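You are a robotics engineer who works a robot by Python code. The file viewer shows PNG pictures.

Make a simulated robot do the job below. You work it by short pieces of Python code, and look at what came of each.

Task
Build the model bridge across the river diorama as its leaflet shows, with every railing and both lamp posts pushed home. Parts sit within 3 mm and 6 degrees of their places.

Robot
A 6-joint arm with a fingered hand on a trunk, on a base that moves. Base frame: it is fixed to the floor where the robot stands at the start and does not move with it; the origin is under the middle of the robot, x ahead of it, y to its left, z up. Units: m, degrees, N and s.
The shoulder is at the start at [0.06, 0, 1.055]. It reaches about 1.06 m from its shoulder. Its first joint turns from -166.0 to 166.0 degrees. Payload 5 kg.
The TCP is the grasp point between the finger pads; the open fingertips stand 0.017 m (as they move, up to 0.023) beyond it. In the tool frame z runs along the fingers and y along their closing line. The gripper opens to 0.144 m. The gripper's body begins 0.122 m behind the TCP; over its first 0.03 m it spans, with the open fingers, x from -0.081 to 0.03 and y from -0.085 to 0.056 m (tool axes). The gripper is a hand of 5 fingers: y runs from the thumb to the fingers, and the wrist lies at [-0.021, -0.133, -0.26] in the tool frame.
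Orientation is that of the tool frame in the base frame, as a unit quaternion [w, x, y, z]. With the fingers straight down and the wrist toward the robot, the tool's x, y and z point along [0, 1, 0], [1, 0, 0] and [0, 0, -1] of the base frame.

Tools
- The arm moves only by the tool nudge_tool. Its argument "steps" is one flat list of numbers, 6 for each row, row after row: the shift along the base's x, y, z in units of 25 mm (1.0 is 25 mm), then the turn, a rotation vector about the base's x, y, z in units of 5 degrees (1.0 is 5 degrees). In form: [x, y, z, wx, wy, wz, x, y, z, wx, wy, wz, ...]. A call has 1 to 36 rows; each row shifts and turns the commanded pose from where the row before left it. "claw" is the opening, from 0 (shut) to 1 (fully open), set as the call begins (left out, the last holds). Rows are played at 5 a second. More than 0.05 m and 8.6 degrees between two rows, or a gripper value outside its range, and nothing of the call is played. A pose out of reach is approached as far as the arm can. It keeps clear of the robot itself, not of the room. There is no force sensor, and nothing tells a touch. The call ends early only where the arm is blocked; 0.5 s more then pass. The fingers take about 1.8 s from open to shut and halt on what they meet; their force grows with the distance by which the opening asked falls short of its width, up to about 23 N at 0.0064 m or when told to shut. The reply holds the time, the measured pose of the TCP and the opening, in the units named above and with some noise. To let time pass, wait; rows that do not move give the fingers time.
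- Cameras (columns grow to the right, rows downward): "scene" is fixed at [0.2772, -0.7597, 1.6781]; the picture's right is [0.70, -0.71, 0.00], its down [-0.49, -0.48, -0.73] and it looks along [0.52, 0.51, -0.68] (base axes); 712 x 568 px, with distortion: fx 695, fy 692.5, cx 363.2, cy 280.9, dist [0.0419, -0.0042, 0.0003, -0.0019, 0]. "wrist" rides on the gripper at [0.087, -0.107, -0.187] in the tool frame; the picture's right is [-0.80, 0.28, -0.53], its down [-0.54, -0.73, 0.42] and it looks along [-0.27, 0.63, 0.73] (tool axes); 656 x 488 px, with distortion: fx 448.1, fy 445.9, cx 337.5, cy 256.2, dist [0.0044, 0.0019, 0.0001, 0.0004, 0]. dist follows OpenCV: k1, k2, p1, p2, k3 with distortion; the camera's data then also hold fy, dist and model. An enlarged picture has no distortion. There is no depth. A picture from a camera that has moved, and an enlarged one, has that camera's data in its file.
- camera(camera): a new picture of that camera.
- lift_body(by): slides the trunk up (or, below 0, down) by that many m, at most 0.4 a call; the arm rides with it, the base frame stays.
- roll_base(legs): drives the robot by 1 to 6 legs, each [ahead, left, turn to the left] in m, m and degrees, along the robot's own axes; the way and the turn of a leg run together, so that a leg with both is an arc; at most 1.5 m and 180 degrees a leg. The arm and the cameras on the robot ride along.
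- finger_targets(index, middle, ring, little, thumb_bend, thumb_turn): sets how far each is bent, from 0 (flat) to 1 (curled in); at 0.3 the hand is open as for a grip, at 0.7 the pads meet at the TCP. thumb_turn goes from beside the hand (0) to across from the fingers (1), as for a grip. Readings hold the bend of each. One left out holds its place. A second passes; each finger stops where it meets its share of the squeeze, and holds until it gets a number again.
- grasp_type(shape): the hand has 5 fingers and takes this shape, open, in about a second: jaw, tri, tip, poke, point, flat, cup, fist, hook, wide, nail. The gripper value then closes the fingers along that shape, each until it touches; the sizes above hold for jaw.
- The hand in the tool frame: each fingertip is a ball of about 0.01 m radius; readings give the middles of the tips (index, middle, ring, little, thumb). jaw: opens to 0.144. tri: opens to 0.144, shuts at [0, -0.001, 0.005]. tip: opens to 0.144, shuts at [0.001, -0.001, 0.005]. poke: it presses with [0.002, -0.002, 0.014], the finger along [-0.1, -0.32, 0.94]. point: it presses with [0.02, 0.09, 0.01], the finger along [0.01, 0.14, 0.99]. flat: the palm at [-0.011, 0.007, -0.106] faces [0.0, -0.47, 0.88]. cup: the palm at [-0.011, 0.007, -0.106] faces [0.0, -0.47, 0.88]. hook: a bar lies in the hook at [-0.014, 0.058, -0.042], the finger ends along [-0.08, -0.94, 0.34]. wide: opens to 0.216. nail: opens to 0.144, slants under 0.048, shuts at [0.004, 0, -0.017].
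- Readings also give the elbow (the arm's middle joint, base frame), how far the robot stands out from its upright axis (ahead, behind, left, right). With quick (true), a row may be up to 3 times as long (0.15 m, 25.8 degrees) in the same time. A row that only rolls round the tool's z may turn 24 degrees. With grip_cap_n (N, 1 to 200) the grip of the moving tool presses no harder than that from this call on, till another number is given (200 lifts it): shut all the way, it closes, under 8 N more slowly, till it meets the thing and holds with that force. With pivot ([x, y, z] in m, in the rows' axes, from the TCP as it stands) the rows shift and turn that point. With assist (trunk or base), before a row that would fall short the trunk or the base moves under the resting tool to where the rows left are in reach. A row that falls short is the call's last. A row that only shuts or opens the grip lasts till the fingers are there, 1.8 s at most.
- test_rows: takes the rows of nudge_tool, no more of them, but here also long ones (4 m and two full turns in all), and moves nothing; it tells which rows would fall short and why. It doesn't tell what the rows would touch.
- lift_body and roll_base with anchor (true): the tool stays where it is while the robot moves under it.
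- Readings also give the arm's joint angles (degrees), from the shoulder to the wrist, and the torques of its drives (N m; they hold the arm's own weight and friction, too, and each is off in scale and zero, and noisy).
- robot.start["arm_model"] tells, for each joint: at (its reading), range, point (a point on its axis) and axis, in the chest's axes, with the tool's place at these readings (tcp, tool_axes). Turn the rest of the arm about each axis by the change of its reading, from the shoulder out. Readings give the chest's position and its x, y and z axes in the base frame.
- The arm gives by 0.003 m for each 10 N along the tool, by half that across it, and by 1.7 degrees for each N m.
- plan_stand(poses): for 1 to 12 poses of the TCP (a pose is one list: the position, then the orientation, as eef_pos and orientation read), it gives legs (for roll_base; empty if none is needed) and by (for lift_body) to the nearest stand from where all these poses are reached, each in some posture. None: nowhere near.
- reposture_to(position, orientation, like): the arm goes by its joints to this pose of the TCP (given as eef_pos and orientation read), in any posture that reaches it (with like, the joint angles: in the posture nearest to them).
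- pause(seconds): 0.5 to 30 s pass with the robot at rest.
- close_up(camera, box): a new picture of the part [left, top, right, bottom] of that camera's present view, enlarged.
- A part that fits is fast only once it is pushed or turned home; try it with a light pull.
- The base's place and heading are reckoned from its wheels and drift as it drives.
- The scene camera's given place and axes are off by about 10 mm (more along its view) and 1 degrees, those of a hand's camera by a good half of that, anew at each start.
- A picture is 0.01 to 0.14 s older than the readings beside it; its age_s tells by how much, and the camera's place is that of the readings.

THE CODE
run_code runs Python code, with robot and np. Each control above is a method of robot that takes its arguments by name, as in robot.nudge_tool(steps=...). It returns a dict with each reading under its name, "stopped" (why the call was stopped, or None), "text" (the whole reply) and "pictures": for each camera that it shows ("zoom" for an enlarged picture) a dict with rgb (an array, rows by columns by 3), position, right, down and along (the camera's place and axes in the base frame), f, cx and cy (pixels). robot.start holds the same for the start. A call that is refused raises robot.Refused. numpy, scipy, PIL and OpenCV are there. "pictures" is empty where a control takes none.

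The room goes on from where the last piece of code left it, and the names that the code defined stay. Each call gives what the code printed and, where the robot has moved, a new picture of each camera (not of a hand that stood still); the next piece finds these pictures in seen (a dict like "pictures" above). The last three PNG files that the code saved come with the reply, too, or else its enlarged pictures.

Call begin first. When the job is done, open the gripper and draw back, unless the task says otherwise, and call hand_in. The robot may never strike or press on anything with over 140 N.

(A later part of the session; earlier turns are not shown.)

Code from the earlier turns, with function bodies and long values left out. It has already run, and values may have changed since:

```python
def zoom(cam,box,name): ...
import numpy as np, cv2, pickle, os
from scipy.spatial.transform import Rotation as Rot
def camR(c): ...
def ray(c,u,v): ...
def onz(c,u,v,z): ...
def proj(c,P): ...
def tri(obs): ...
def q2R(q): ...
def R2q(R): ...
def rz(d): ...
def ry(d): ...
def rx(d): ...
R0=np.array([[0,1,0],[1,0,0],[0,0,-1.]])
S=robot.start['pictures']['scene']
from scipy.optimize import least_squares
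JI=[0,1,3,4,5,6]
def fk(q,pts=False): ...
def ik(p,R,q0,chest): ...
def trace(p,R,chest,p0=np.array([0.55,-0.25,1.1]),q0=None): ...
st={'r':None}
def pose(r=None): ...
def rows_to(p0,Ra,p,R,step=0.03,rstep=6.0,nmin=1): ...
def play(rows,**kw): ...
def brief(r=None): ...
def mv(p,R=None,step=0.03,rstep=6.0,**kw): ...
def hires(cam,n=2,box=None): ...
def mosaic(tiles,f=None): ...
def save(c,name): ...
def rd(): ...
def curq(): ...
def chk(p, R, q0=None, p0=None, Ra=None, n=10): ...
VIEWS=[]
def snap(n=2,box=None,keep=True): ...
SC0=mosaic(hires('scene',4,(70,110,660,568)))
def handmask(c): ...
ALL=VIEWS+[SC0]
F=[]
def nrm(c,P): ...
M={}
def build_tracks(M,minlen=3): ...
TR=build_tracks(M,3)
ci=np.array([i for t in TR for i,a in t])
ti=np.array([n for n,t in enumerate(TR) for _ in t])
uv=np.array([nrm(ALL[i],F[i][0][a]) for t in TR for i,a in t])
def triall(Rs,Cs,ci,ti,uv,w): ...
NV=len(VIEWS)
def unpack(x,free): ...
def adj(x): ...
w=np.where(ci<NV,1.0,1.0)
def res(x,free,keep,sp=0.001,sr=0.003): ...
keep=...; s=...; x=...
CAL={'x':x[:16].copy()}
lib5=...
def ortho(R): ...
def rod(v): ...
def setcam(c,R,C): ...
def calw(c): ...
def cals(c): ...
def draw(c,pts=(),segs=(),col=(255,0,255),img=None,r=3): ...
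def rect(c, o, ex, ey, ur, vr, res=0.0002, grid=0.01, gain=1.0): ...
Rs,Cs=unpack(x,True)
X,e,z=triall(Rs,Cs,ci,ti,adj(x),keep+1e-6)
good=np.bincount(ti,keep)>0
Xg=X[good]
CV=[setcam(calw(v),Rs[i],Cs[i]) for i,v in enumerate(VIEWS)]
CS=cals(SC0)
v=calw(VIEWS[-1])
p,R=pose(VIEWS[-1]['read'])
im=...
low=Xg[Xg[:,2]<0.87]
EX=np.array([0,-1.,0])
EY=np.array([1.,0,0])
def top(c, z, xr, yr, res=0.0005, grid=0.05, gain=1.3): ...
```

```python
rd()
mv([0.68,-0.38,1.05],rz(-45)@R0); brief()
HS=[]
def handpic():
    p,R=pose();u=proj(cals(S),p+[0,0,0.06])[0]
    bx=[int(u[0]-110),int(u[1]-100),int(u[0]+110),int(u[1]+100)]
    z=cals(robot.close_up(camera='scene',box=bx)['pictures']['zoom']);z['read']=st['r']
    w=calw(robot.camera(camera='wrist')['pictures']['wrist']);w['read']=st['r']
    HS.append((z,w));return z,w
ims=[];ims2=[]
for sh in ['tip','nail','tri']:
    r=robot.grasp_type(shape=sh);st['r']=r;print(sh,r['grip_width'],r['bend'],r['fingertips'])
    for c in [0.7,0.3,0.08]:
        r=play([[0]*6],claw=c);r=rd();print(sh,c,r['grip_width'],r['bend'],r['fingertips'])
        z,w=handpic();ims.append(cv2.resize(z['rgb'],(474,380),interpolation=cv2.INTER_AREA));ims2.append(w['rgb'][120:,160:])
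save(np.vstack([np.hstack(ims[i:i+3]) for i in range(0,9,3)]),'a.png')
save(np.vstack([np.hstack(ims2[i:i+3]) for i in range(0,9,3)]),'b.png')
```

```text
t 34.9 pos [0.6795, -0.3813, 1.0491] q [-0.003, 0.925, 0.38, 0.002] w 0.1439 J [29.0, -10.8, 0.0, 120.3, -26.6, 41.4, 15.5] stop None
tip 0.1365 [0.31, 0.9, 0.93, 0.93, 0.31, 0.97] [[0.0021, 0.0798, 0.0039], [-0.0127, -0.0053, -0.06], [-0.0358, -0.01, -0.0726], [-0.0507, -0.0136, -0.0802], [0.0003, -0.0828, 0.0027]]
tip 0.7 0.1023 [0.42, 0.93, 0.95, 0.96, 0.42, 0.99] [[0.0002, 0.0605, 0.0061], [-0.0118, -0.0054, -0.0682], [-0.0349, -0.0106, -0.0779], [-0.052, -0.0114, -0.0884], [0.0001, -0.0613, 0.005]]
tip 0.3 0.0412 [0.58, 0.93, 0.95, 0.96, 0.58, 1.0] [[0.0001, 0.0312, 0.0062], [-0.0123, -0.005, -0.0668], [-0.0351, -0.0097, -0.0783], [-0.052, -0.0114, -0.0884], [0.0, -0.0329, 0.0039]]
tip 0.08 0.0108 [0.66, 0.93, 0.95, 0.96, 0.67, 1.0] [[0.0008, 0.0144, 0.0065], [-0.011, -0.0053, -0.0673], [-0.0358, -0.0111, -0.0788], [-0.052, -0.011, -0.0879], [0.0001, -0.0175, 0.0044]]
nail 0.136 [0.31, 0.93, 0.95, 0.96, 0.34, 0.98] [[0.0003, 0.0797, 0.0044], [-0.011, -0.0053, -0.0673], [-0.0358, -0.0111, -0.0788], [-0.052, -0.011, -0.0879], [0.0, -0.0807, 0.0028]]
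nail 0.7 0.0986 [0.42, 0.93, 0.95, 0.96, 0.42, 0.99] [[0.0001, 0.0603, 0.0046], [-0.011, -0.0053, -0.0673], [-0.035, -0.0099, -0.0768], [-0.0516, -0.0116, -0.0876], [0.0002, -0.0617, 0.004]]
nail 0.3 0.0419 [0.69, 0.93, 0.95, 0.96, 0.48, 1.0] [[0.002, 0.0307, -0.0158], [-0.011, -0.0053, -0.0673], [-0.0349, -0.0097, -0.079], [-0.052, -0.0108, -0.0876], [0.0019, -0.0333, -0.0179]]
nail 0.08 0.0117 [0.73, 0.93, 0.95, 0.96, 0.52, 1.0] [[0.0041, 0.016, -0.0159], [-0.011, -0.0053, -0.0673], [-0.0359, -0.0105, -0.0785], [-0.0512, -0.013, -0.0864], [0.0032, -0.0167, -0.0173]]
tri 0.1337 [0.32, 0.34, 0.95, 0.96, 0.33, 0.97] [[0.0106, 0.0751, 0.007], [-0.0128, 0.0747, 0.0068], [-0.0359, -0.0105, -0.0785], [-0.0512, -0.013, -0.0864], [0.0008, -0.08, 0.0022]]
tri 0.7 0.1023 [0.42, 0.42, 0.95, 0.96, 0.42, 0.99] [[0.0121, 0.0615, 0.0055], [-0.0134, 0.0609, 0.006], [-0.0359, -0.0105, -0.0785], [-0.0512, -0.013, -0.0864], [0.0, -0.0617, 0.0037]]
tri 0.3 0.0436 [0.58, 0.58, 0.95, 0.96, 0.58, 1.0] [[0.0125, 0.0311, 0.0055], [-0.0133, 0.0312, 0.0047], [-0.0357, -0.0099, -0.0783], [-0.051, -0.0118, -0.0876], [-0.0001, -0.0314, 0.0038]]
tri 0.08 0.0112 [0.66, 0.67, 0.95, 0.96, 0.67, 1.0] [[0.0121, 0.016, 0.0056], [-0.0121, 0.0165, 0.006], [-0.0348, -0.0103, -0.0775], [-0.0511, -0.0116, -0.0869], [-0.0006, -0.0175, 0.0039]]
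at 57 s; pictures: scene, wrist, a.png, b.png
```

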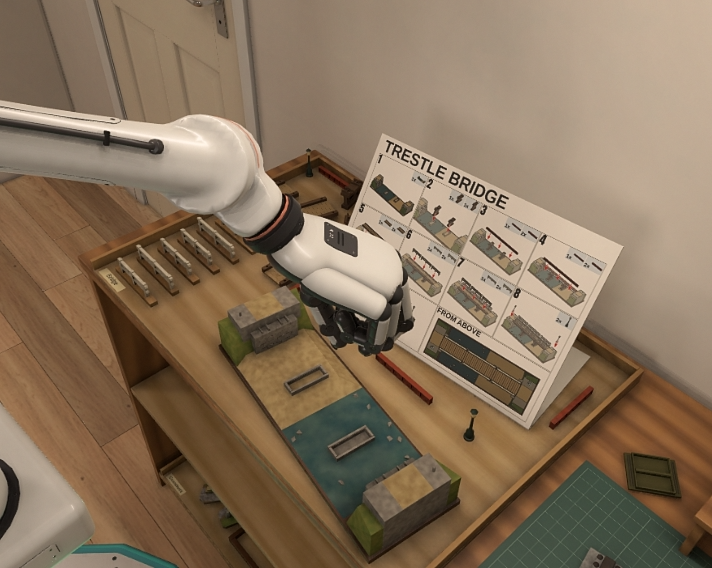

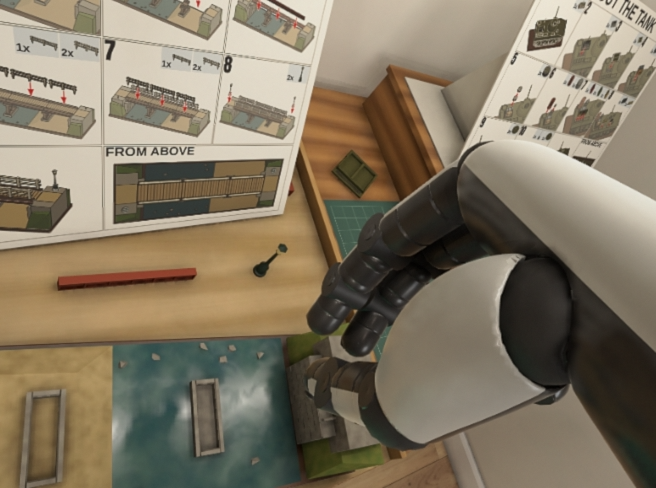

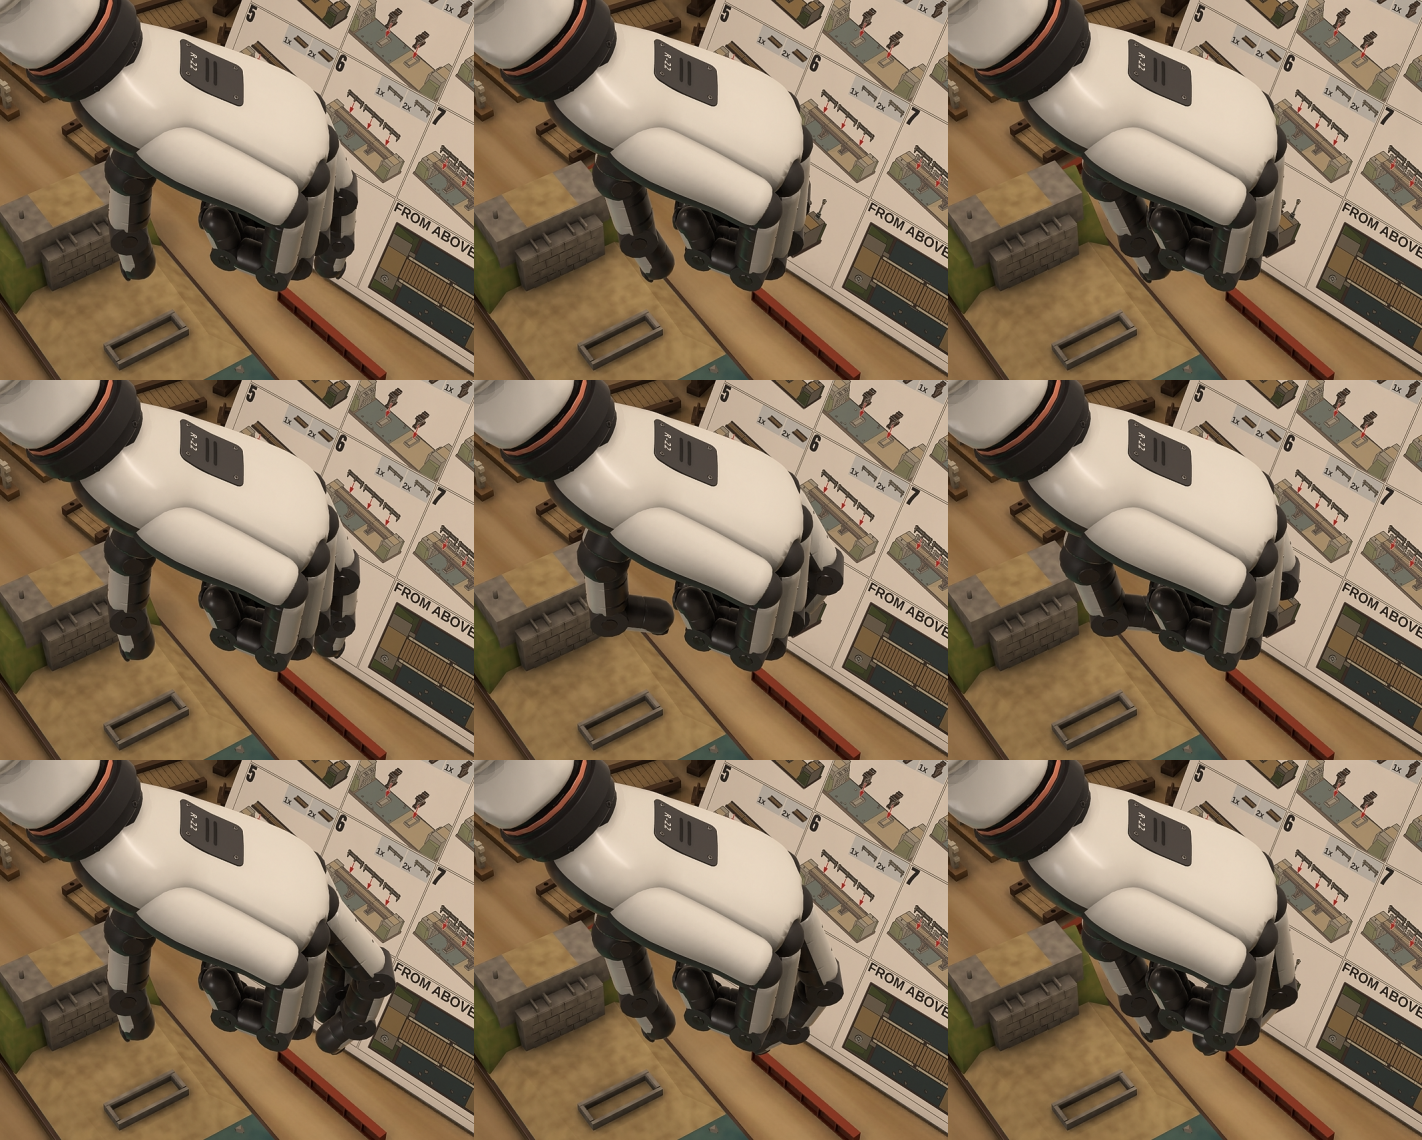

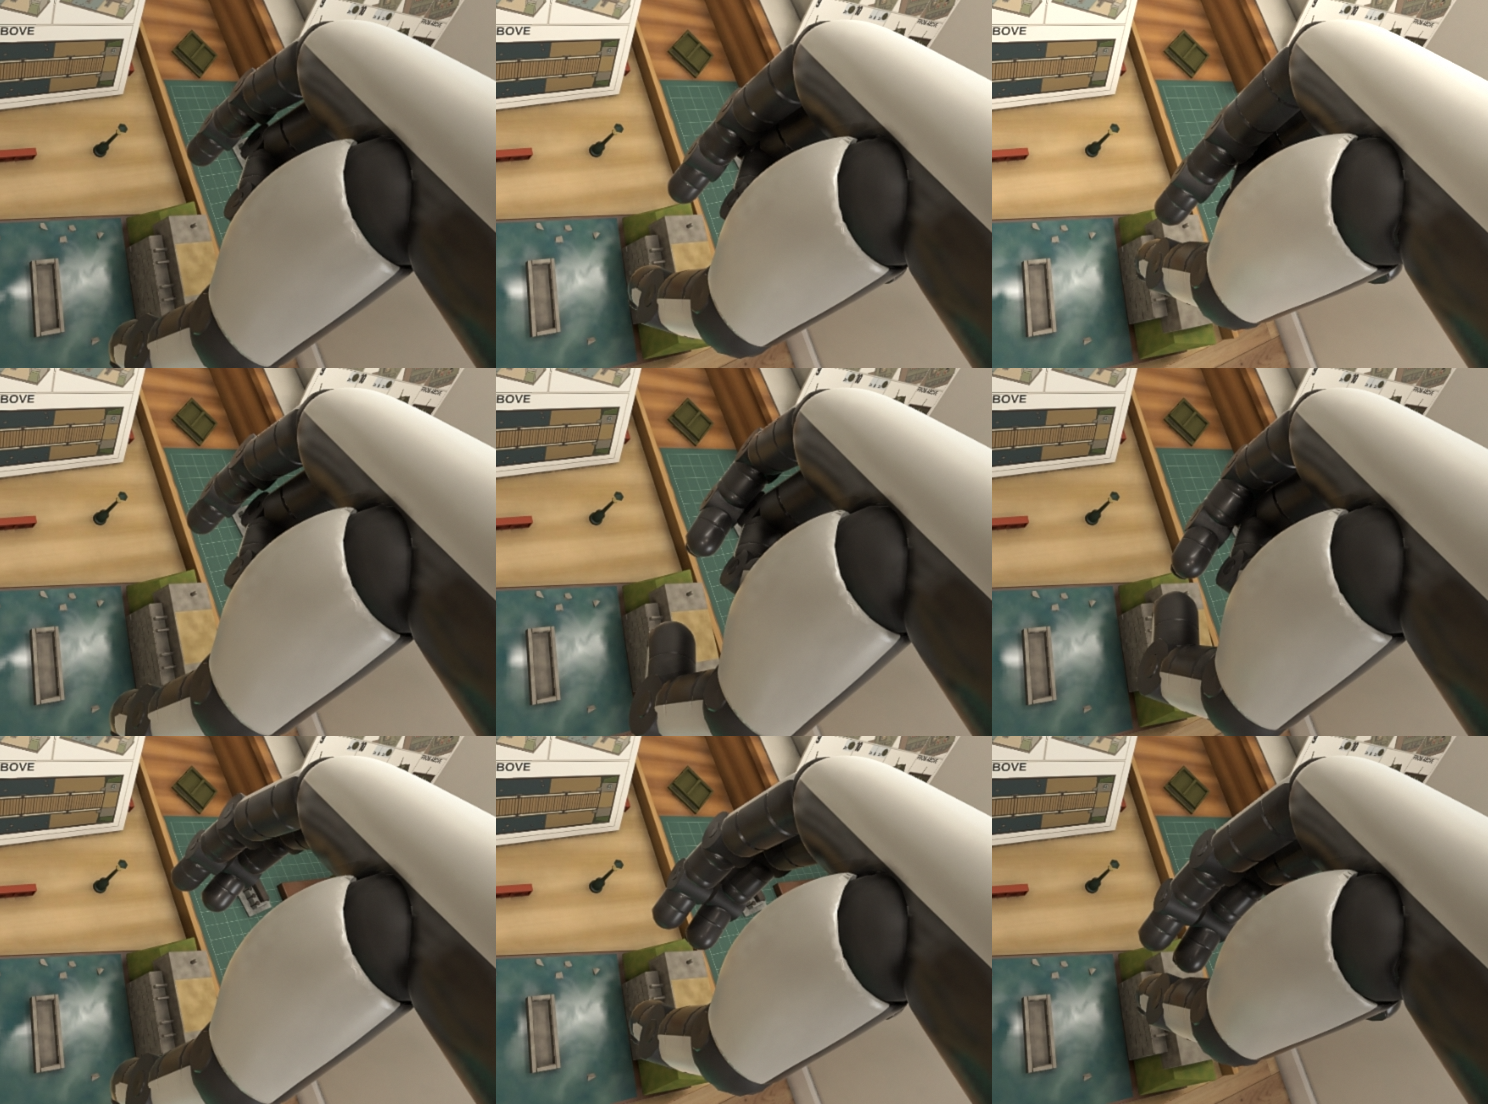

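```python
L=Xg[(Xg[:,2]>0.83)&(Xg[:,0]>0.87)&(Xg[:,1]<-0.13)]
for it in range(5):
    c0=L.mean(0);n=np.linalg.svd(L-c0)[2][2];d=(L-c0)@n;L=L[np.abs(d)<max(0.0006,2*d.std())]
if n[2]<0:n=-n
LEAF=(c0,n);print(c0,n,len(L),d.std())
def onplane(c,u,v,p0,n):
    o,d=ray(c,u,v);return o+d*((p0-o)@n)/(d@n)
LC=[onplane(CS,2*u,2*v,c0,n) for u,v in [(605,455),(1104,779),(1332,337),(751,61)]];print(np.array(LC))
lib6=r'''
def toolcam(p,R):
    # calibrated wrist camera (native size) for a tool pose
    c=dict(robot.start['pictures']['wrist']);c=setcam(c,R@TC_R,np.array(p)+R@TC_p);c['rgb']=None;return calw(c)
def lookat(T,R,dist,px=(190,230)):
    c=toolcam(np.zeros(3),R);o,d=ray(c,*px);return np.array(T)-d*dist-o
def boxat(P,half):
    p,R=pose();c=toolcam(p,R);u=proj(c,P)[0];return [int(max(0,u[0]-half)),int(max(0,u[1]-half*.744)),int(min(656,u[0]+half)),int(min(488,u[1]+half*.744))]
'''
open('lib6.py','w').write(lib6); exec(lib6)
TC_R=ortho(sum(pose(v['read'])[1].T@camR(v) for v in VIEWS));TC_p=np.mean([pose(v['read'])[1].T@(v['position']-pose(v['read'])[0]) for v in VIEWS],0);print(TC_R,TC_p)
print([ (pose(v['read'])[1].T@(v['position']-pose(v['read'])[0])).round(4) for v in VIEWS])
```

```text
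[ 0.9554 -0.2815  0.96  ] [-0.8653 -0.0335  0.5001] 1071 0.00023481311189258345
[[ 0.8659 -0.1283  0.8154]
 [ 0.8819 -0.5459  0.815 ]
 [ 1.0312 -0.5408  1.0738]
 [ 1.0157 -0.1222  1.0749]]
[[-0.7961 -0.5429 -0.2673]
 [ 0.284  -0.7253  0.6271]
 [-0.5344  0.4234  0.7316]] [ 0.0878 -0.1072 -0.1868]
[array([ 0.0875, -0.1078, -0.1851]), array([ 0.088 , -0.1069, -0.1869]), array([ 0.0881, -0.1072, -0.1867]), array([ 0.0869, -0.1073, -0.1884]), array([ 0.088 , -0.1059, -0.1872]), array([ 0.0877, -0.1075, -0.186 ]), array([ 0.0875, -0.1074, -0.1865]), array([ 0.0871, -0.106 , -0.1869]), array([ 0.0882, -0.1067, -0.1882]), array([ 0.0886, -0.1078, -0.1858]), array([ 0.088 , -0.1081, -0.187 ])]
at 57 s; pictures: none, as the robot has not moved
```

```python
def fitmount(poses):
    def f(y):
        out=[]
        for (p,R),c in zip(poses,CV):
            Rc=R@TC_R@rod(y[:3]);C=p+R@(TC_p+y[3:6]);Rc=rod(y[6:9])@Rc;C=(1+y[12])*(rod(y[6:9])@(C-[.7,-.2,1.2]))+[.7,-.2,1.2]+y[9:12]
            out.append(np.r_[cv2.Rodrigues(camR(c)@Rc.T)[0].ravel()*0.3,c['position']-C])
        return np.ravel(out)
    s=least_squares(f,np.zeros(13));r=s.fun.reshape(-1,6);print(s.x);print(np.c_[np.degrees(r[:,:3]/.3),r[:,3:]*1000].round(2))
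fitmount([pose(v['read']) for v in VIEWS])
fitmount([(v['position']-ortho(camR(v))@TC_R.T@TC_p,ortho(camR(v))@TC_R.T) for v in VIEWS])
for v in VIEWS:
    r=v['read'];p,R=pose(r);R2=ortho(camR(v))@TC_R.T;p2=v['position']-R2@TC_p
    T=fk(np.array(r['joint angles'])[JI]);C=np.array(r['chest axes']).T
    print(((p2-p)*1000).round(2),np.degrees(cv2.Rodrigues(R2@R.T)[0].ravel()).round(2),((C@T[:3,3]+r['chest position']-p)*1000).round(1),r['chest position'])
```

```text
[-0.0054 -0.0035 -0.0041  0.0051 -0.0064 -0.0121  0.0021 -0.0018  0.0022 -0.0002 -0.0001 -0.001   0.0008]
[[ 0.02  0.01  0.09 -0.59  0.98 -0.46]
 [ 0.12 -0.01  0.09  0.28  0.35 -0.24]
 [-0.02  0.03 -0.08  0.2  -0.13 -0.32]
 [-0.02  0.12  0.   -0.56 -0.29  1.33]
 [-0.    0.06 -0.05  0.47  0.17  0.29]
 [ 0.05  0.19  0.04  0.03 -0.45  0.71]
 [-0.02 -0.02  0.09 -0.29 -0.15  0.01]
 [ 0.05  0.02 -0.09  0.82 -0.47 -0.24]
 [ 0.01  0.02 -0.01  1.09  0.03  1.  ]
 [ 0.02 -0.21  0.07 -1.57 -0.27 -1.22]
 [-0.08 -0.08 -0.16  0.11  0.22 -0.88]]
[-0.0024 -0.0048 -0.0042  0.0047 -0.0069 -0.0112 -0.0001 -0.     -0.      0.     -0.     -0.     -0.    ]
[[ 0.09  0.05 -0.03  0.06  0.63  0.73]
 [ 0.08 -0.02  0.06  0.13 -0.05 -0.58]
 [ 0.02  0.08  0.05  0.13 -0.52 -0.11]
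 [-0.01  0.01  0.   -0.06  0.03  0.22]
 [-0.01  0.07 -0.03 -0.37  0.31  0.22]
 [ 0.01  0.05 -0.04  0.84  0.01  0.94]
 [ 0.03 -0.08 -0.   -0.36  0.33 -0.54]
 [-0.02 -0.04 -0.   -0.25 -0.52 -0.31]
 [ 0.   -0.05  0.03  0.22 -0.46 -0.  ]
 [-0.02 -0.09 -0.   -0.82 -0.32 -0.05]
 [-0.04  0.02  0.01  0.48  0.55 -0.51]]
[-0.32 -0.22 -1.54] [-0.05 -0.04  0.12] [-0.6  1.4 -0.4] [0.1837, -0.1225, 1.0553]
[ 0.32  0.52 -0.03] [0.07 0.01 0.03] [0.3 0.8 0.1] [0.1841, -0.1226, 1.0553]
[-0.09  0.28 -0.11] [ 0.04 -0.03 -0.13] [-0.3  0.2 -0.6] [0.1841, -0.1222, 1.0553]
[-1.21 -0.07  1.28] [ 0.12  0.15 -0.  ] [-1.2 -0.1  1.5] [0.1841, -0.122, 1.0553]
[ 1.22 -0.13 -0.08] [0.04 0.03 0.02] [ 0.9 -0.   0.6] [0.1851, -0.1229, 1.0553]
[-0.66 -0.16 -0.82] [0.   0.08 0.1 ] [ 0.3 -0.2  0.7] [0.1852, -0.1233, 1.0553]
[ 0.2  -0.36 -0.05] [-0.04 -0.06  0.06] [ 0.2  0.1 -0. ] [0.1848, -0.1232, 1.0553]
[ 0.94 -0.29 -0.29] [ 0.07  0.08 -0.05] [ 1.2 -1.3  0.1] [0.1849, -0.1231, 1.0553]
[0.41 0.88 1.06] [ 0.01 -0.   -0.06] [0.7 0.7 0.2] [0.1848, -0.1224, 1.0553]
[-0.37  0.61 -0.58] [ 0.01 -0.17  0.1 ] [-0.6  0.5 -0.3] [0.185, -0.1223, 1.0553]
[-0.75 -0.37  0.6 ] [-0.04 -0.12 -0.17] [-0.5  0.2 -1.4] [0.1841, -0.1213, 1.0541]
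at 57 s; pictures: none, as the robot has not moved
```

```python
lib7=r'''
CMD={}
def sync():
    rd();CMD['p'],CMD['R']=pose()
def go(p=None,R=None,step=0.03,rstep=6.0,nmin=1,tail=0,**kw):
    p=CMD['p'] if p is None else np.array(p,float); R=CMD['R'] if R is None else R
    r=play(rows_to(CMD['p'],CMD['R'],p,R,step,rstep,nmin)+[[0]*6]*tail,**kw)
    CMD['p'],CMD['R']=p.copy(),R.copy()
    p1,R1=pose(); e=np.linalg.norm(p1-p); er=np.degrees(Rot.from_matrix(R@R1.T).magnitude())
    if r['stopped'] or e>0.006 or er>2:
        print('MISS',(p1-p).round(4),round(er,2),r['stopped']); 
        if r['stopped']: CMD['p'],CMD['R']=p1,R1; raise RuntimeError('stopped: '+r['text'])
    return r
def wsnap(n=2,box=None,keep=True):
    r=rd();ts=hires('wrist',n,box);m=mosaic(ts) if n>1 else dict(ts[0])
    m['read']={k:v for k,v in r.items() if k not in('pictures','text')}
    if keep: VIEWS.append(m)
    return m
'''
open('lib7.py','w').write(lib7); exec(lib7)
sync()
ex=(LC[1]-LC[0]);ex/=np.linalg.norm(ex);ey=np.cross(LEAF[1],ex)
R=rz(-30)@ry(-10)@R0
p=lookat([0.93,-0.40,0.93],R,0.42,px=(190,150));print(p,chk(p,R))
go(p,R);brief()
v=wsnap(3,(0,0,440,330));save(v,'a.png')
save(rect(calw(v),LC[0],ex,ey,(0.10,0.42),(0.0,0.2),0.0002,0),'b.png')
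```

```text
[ 0.7058 -0.4344  1.018 ] (array([ 38.9625,  -5.3957, 123.6045,  19.3994,  19.1206, -34.3918]), np.float64(8.474651484858473e-09), np.float64(9.296467574795486))
t 58.8 pos [0.7059, -0.4337, 1.0177] q [0.075, 0.863, 0.499, 0.042] w 0.0112 J [38.8, -5.6, 0.0, 123.8, 18.7, 19.3, -33.9] stop None
at 59 s; pictures: scene, wrist, a.png, b.png
```

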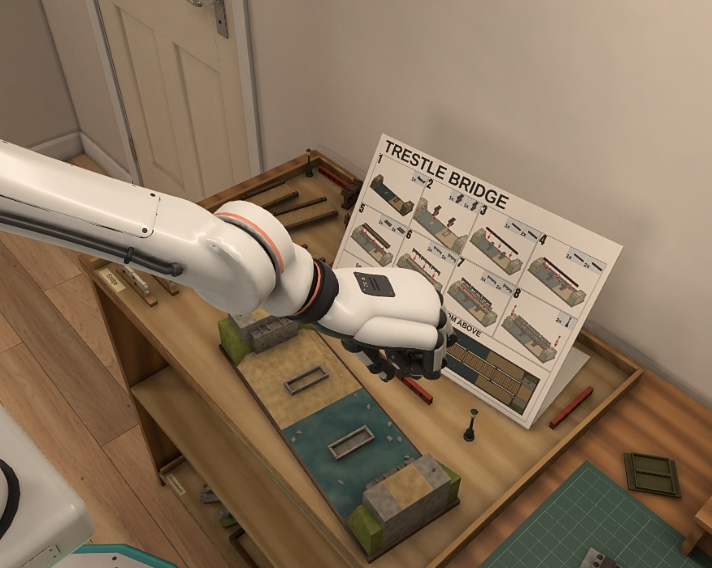

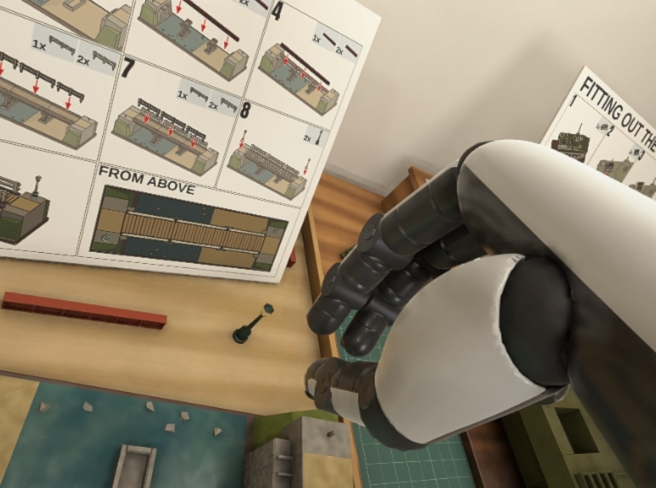

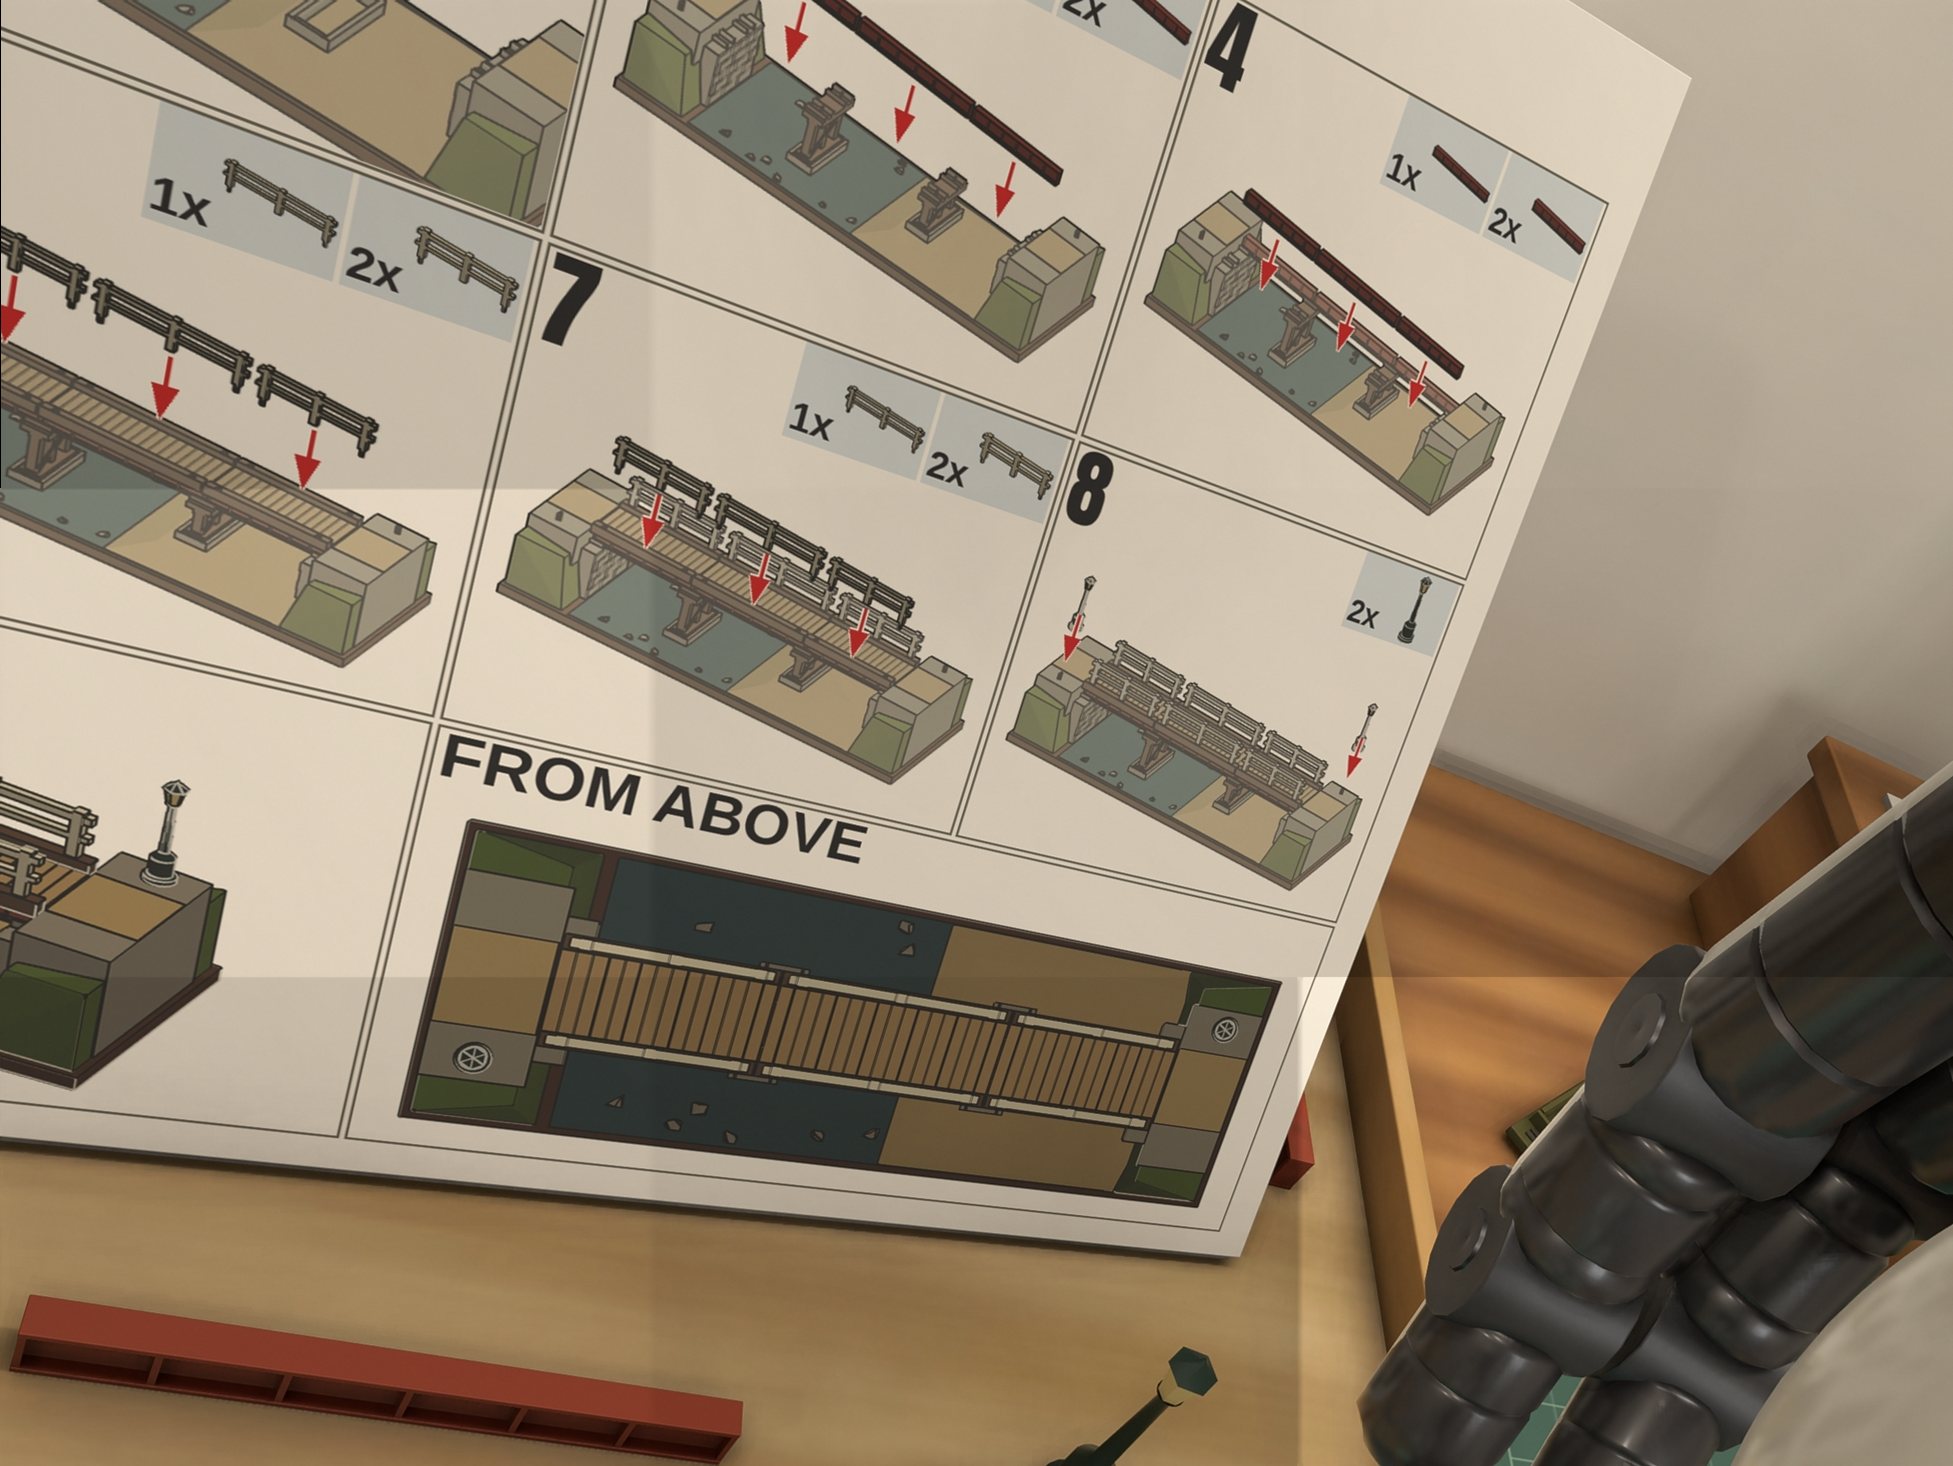

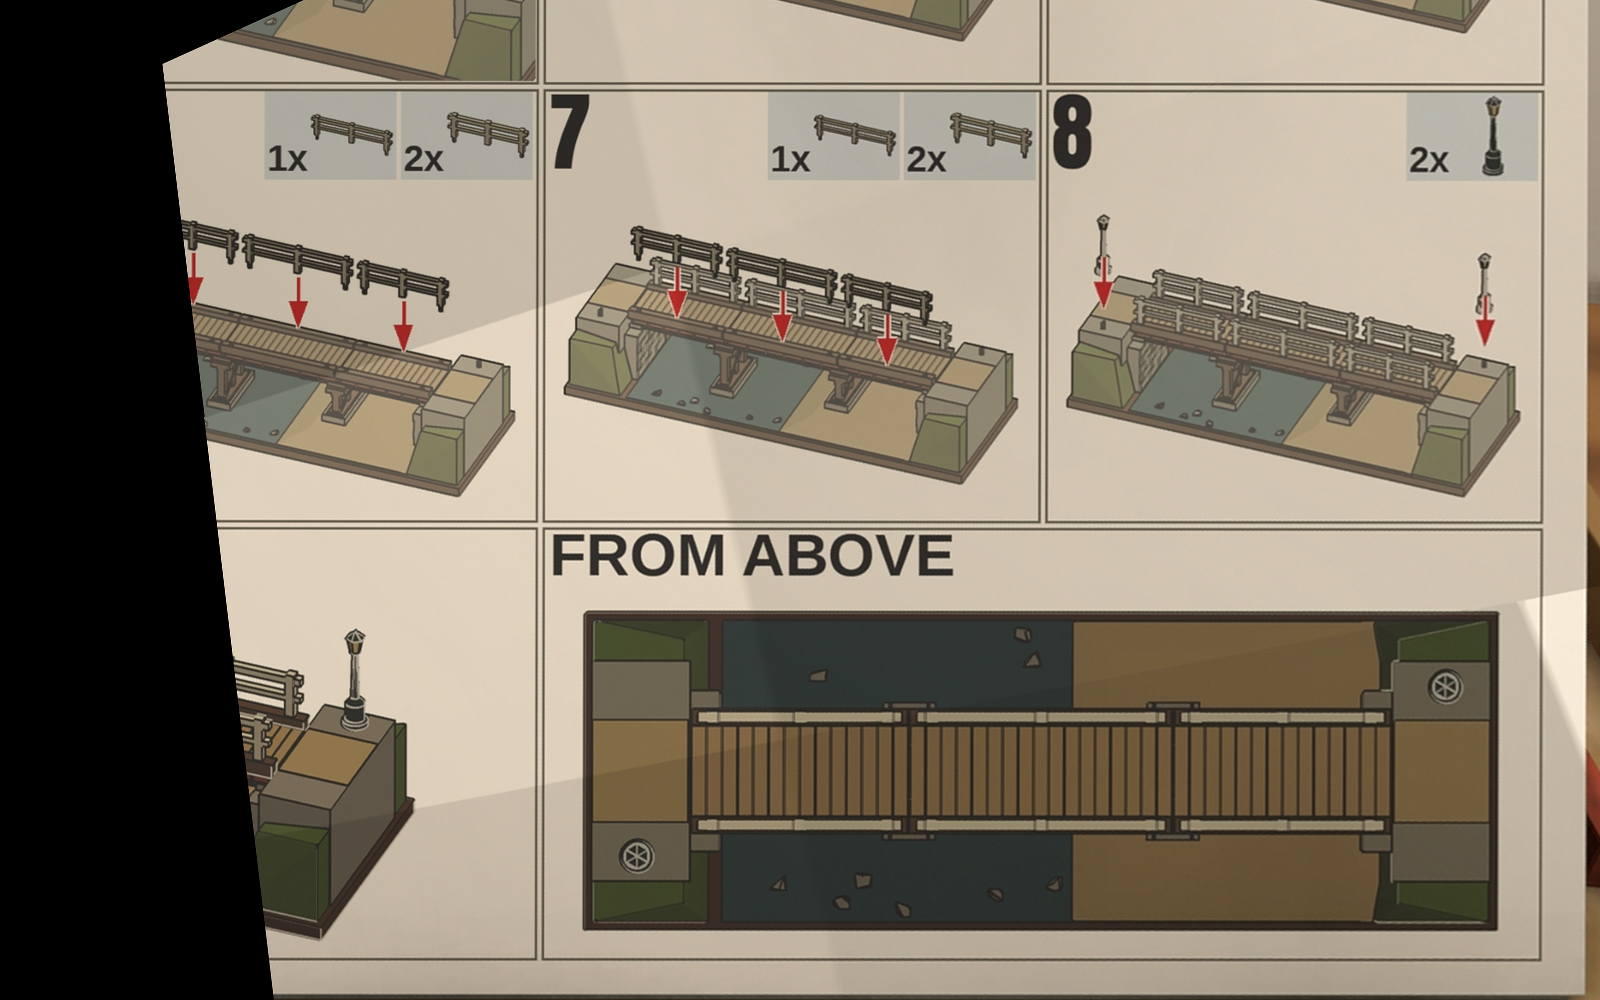

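```python
lib8=r'''
def capsule(a,b,ra,rb=None,n=None):
    a,b=np.array(a,float),np.array(b,float);rb=ra if rb is None else rb
    n=n or int(np.linalg.norm(b-a)/0.006)+2
    return [np.r_[a+(b-a)*s,ra+(rb-ra)*s] for s in np.linspace(0,1,n)]
def handspheres(w=0.02,shape='tri'):
    h=w/2+0.0105;s=[]
    xs=[0.012,-0.013] if shape=='tri' else [0.0]
    for x in xs:
        pip=[x*0.5+0.003,max(0.05,0.045+0.55*h),-0.045];dip=[x,0.5*h+0.02+0.25*h,-0.016]
        s+=capsule([x,h,0.0055],dip,0.010,0.011)+capsule(dip,pip,0.011,0.0125)+capsule(pip,[x+0.003,0.040,-0.095],0.0125,0.014)
    for x in ([-0.038,-0.062] if shape=='tri' else [-0.013,-0.038,-0.062]):
        s+=capsule([x,0.040,-0.095],[x,0.040,-0.045],0.014,0.0125)+capsule([x,0.040,-0.045],[x,0.005,-0.040],0.0125)+capsule([x,0.005,-0.040],[x,-0.01,-0.075],0.012,0.01)
    ip=[0,-h-0.010,-0.025];mp=[0,-0.5*h-0.035,-0.07]
    s+=capsule([0,-h,0.004],ip,0.0105,0.013)+capsule(ip,mp,0.013,0.017)+capsule(mp,[0.0,-0.045,-0.135],0.019,0.032)
    for x in (0.005,-0.025,-0.055): s+=capsule([x,0.028,-0.108],[x*0.6-0.01,-0.05,-0.165],0.027,0.032,8)
    s+=capsule([-0.021,-0.05,-0.17],[-0.021,-0.133,-0.26],0.04,0.06,8)
    s+=capsule([0.087,-0.107,-0.187],[0.03,-0.11,-0.21],0.03,0.03,4)
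    return np.array(s)
def sdbox(P,b):
    c,R,h=b;q=np.abs((P-c)@R)-h
    return np.linalg.norm(np.maximum(q,0),axis=1)+np.minimum(q.max(1),0)
OBS={}
def clear(p,R,w=0.02,shape='tri',obs=None,sph=None):
    s=handspheres(w,shape) if sph is None else sph;P=np.array(p)+s[:,:3]@R.T;out={}
    for k,bs in (obs or OBS).items():
        out[k]=round(float(min((sdbox(P,b)-s[:,3]).min() for b in bs)),4)
    return out
def pathclear(p,R,p0=None,Ra=None,w=0.02,shape='tri',obs=None,n=12):
    if p0 is None: p0,Ra=CMD['p'],CMD['R']
    rv=Rot.from_matrix(R@Ra.T).as_rotvec();out={};sph=handspheres(w,shape)
    for s in np.linspace(0,1,n+1):
        for k,v in clear(p0+(np.array(p)-p0)*s,Rot.from_rotvec(rv*s).as_matrix()@Ra,obs=obs,sph=sph).items(): out[k]=min(out.get(k,9),v)
    return out
'''
open('lib8.py','w').write(lib8); exec(lib8)
LC=np.array(LC)
OBS['leaf']=[(LC.mean(0)-LEAF[1]*0.002,np.stack([ex,ey,LEAF[1]],1),np.array([0.21,0.15,0.003]))]
OBS['wall']=[(np.array([1.185+0.1,0.23,1.2]),rz(-3.5),np.array([0.1,2,1]))]
OBS['slab']=[(np.array([0.87,-0.2,0.79]),rz(-3.5),np.array([0.3,0.45,0.11]))]
plan=[]
for T,R,d in [([0.675,-0.44,0.86],rz(-30)@ry(20)@R0,0.38),([0.675,-0.42,0.85],rz(25)@ry(25)@R0,0.38),([0.715,-0.24,0.85],rz(60)@ry(10)@R0,0.40),([0.72,-0.21,0.86],rz(10)@ry(30)@R0,0.38),([0.71,-0.25,0.85],rz(-35)@ry(15)@R0,0.38)]:
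    plan.append((lookat(T,R,d,(170,230)),R,T))
q=curq();p0,Ra=CMD['p'],CMD['R']
for p,R,T in plan:
    q,e,s=chk(p,R,q,p0,Ra);print(p,q.round(0),round(e,4),round(s,1),pathclear(p,R,p0,Ra));p0,Ra=np.array(p),R
```

```text
[ 0.5856 -0.5217  1.0066] [ 53.  10.  99.  -9.  65. -44.] 0.0 5.1 {'leaf': 0.2171, 'wall': 0.3784, 'slab': 0.0844}
[ 0.7024 -0.5346  0.9992] [ 43.  33.  69. -15.  89. -98.] 0.0 5.4 {'leaf': 0.1813, 'wall': 0.3192, 'slab': 0.0756}
[ 0.7816 -0.3579  1.0066] [  32.   28.   77.   -0.   93. -126.] 0.0 2.9 {'leaf': 0.1142, 'wall': 0.2697, 'slab': 0.0756}
[ 0.7297 -0.3255  1.0107] [ 24.  18.  88. -19.  81. -58.] 0.0 7.0 {'leaf': 0.1142, 'wall': 0.2697, 'slab': 0.0856}
[ 0.6035 -0.3163  0.9929] [ 31. -14. 127. -16.  52.  -8.] 0.0 5.4 {'leaf': 0.1526, 'wall': 0.3045, 'slab': 0.0722}
at 59 s; pictures: none, as the robot has not moved
```

```python
n0=len(VIEWS)
for p,R,T in plan:
    go(p,R);v=wsnap(3,(0,70,400,400))
save(cv2.resize(VIEWS[n0]['rgb'],None,fx=.7,fy=.7,interpolation=cv2.INTER_AREA),'a.png');save(cv2.resize(VIEWS[n0+2]['rgb'],None,fx=.7,fy=.7,interpolation=cv2.INTER_AREA),'b.png');save(cv2.resize(VIEWS[n0+4]['rgb'],None,fx=.7,fy=.7,interpolation=cv2.INTER_AREA),'c.png');print(n0,v['rgb'].shape,v['f'])
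```

```text
12 (1466, 1832, 3) 1981.8
at 73 s; pictures: scene, wrist, a.png, b.png, c.png
```

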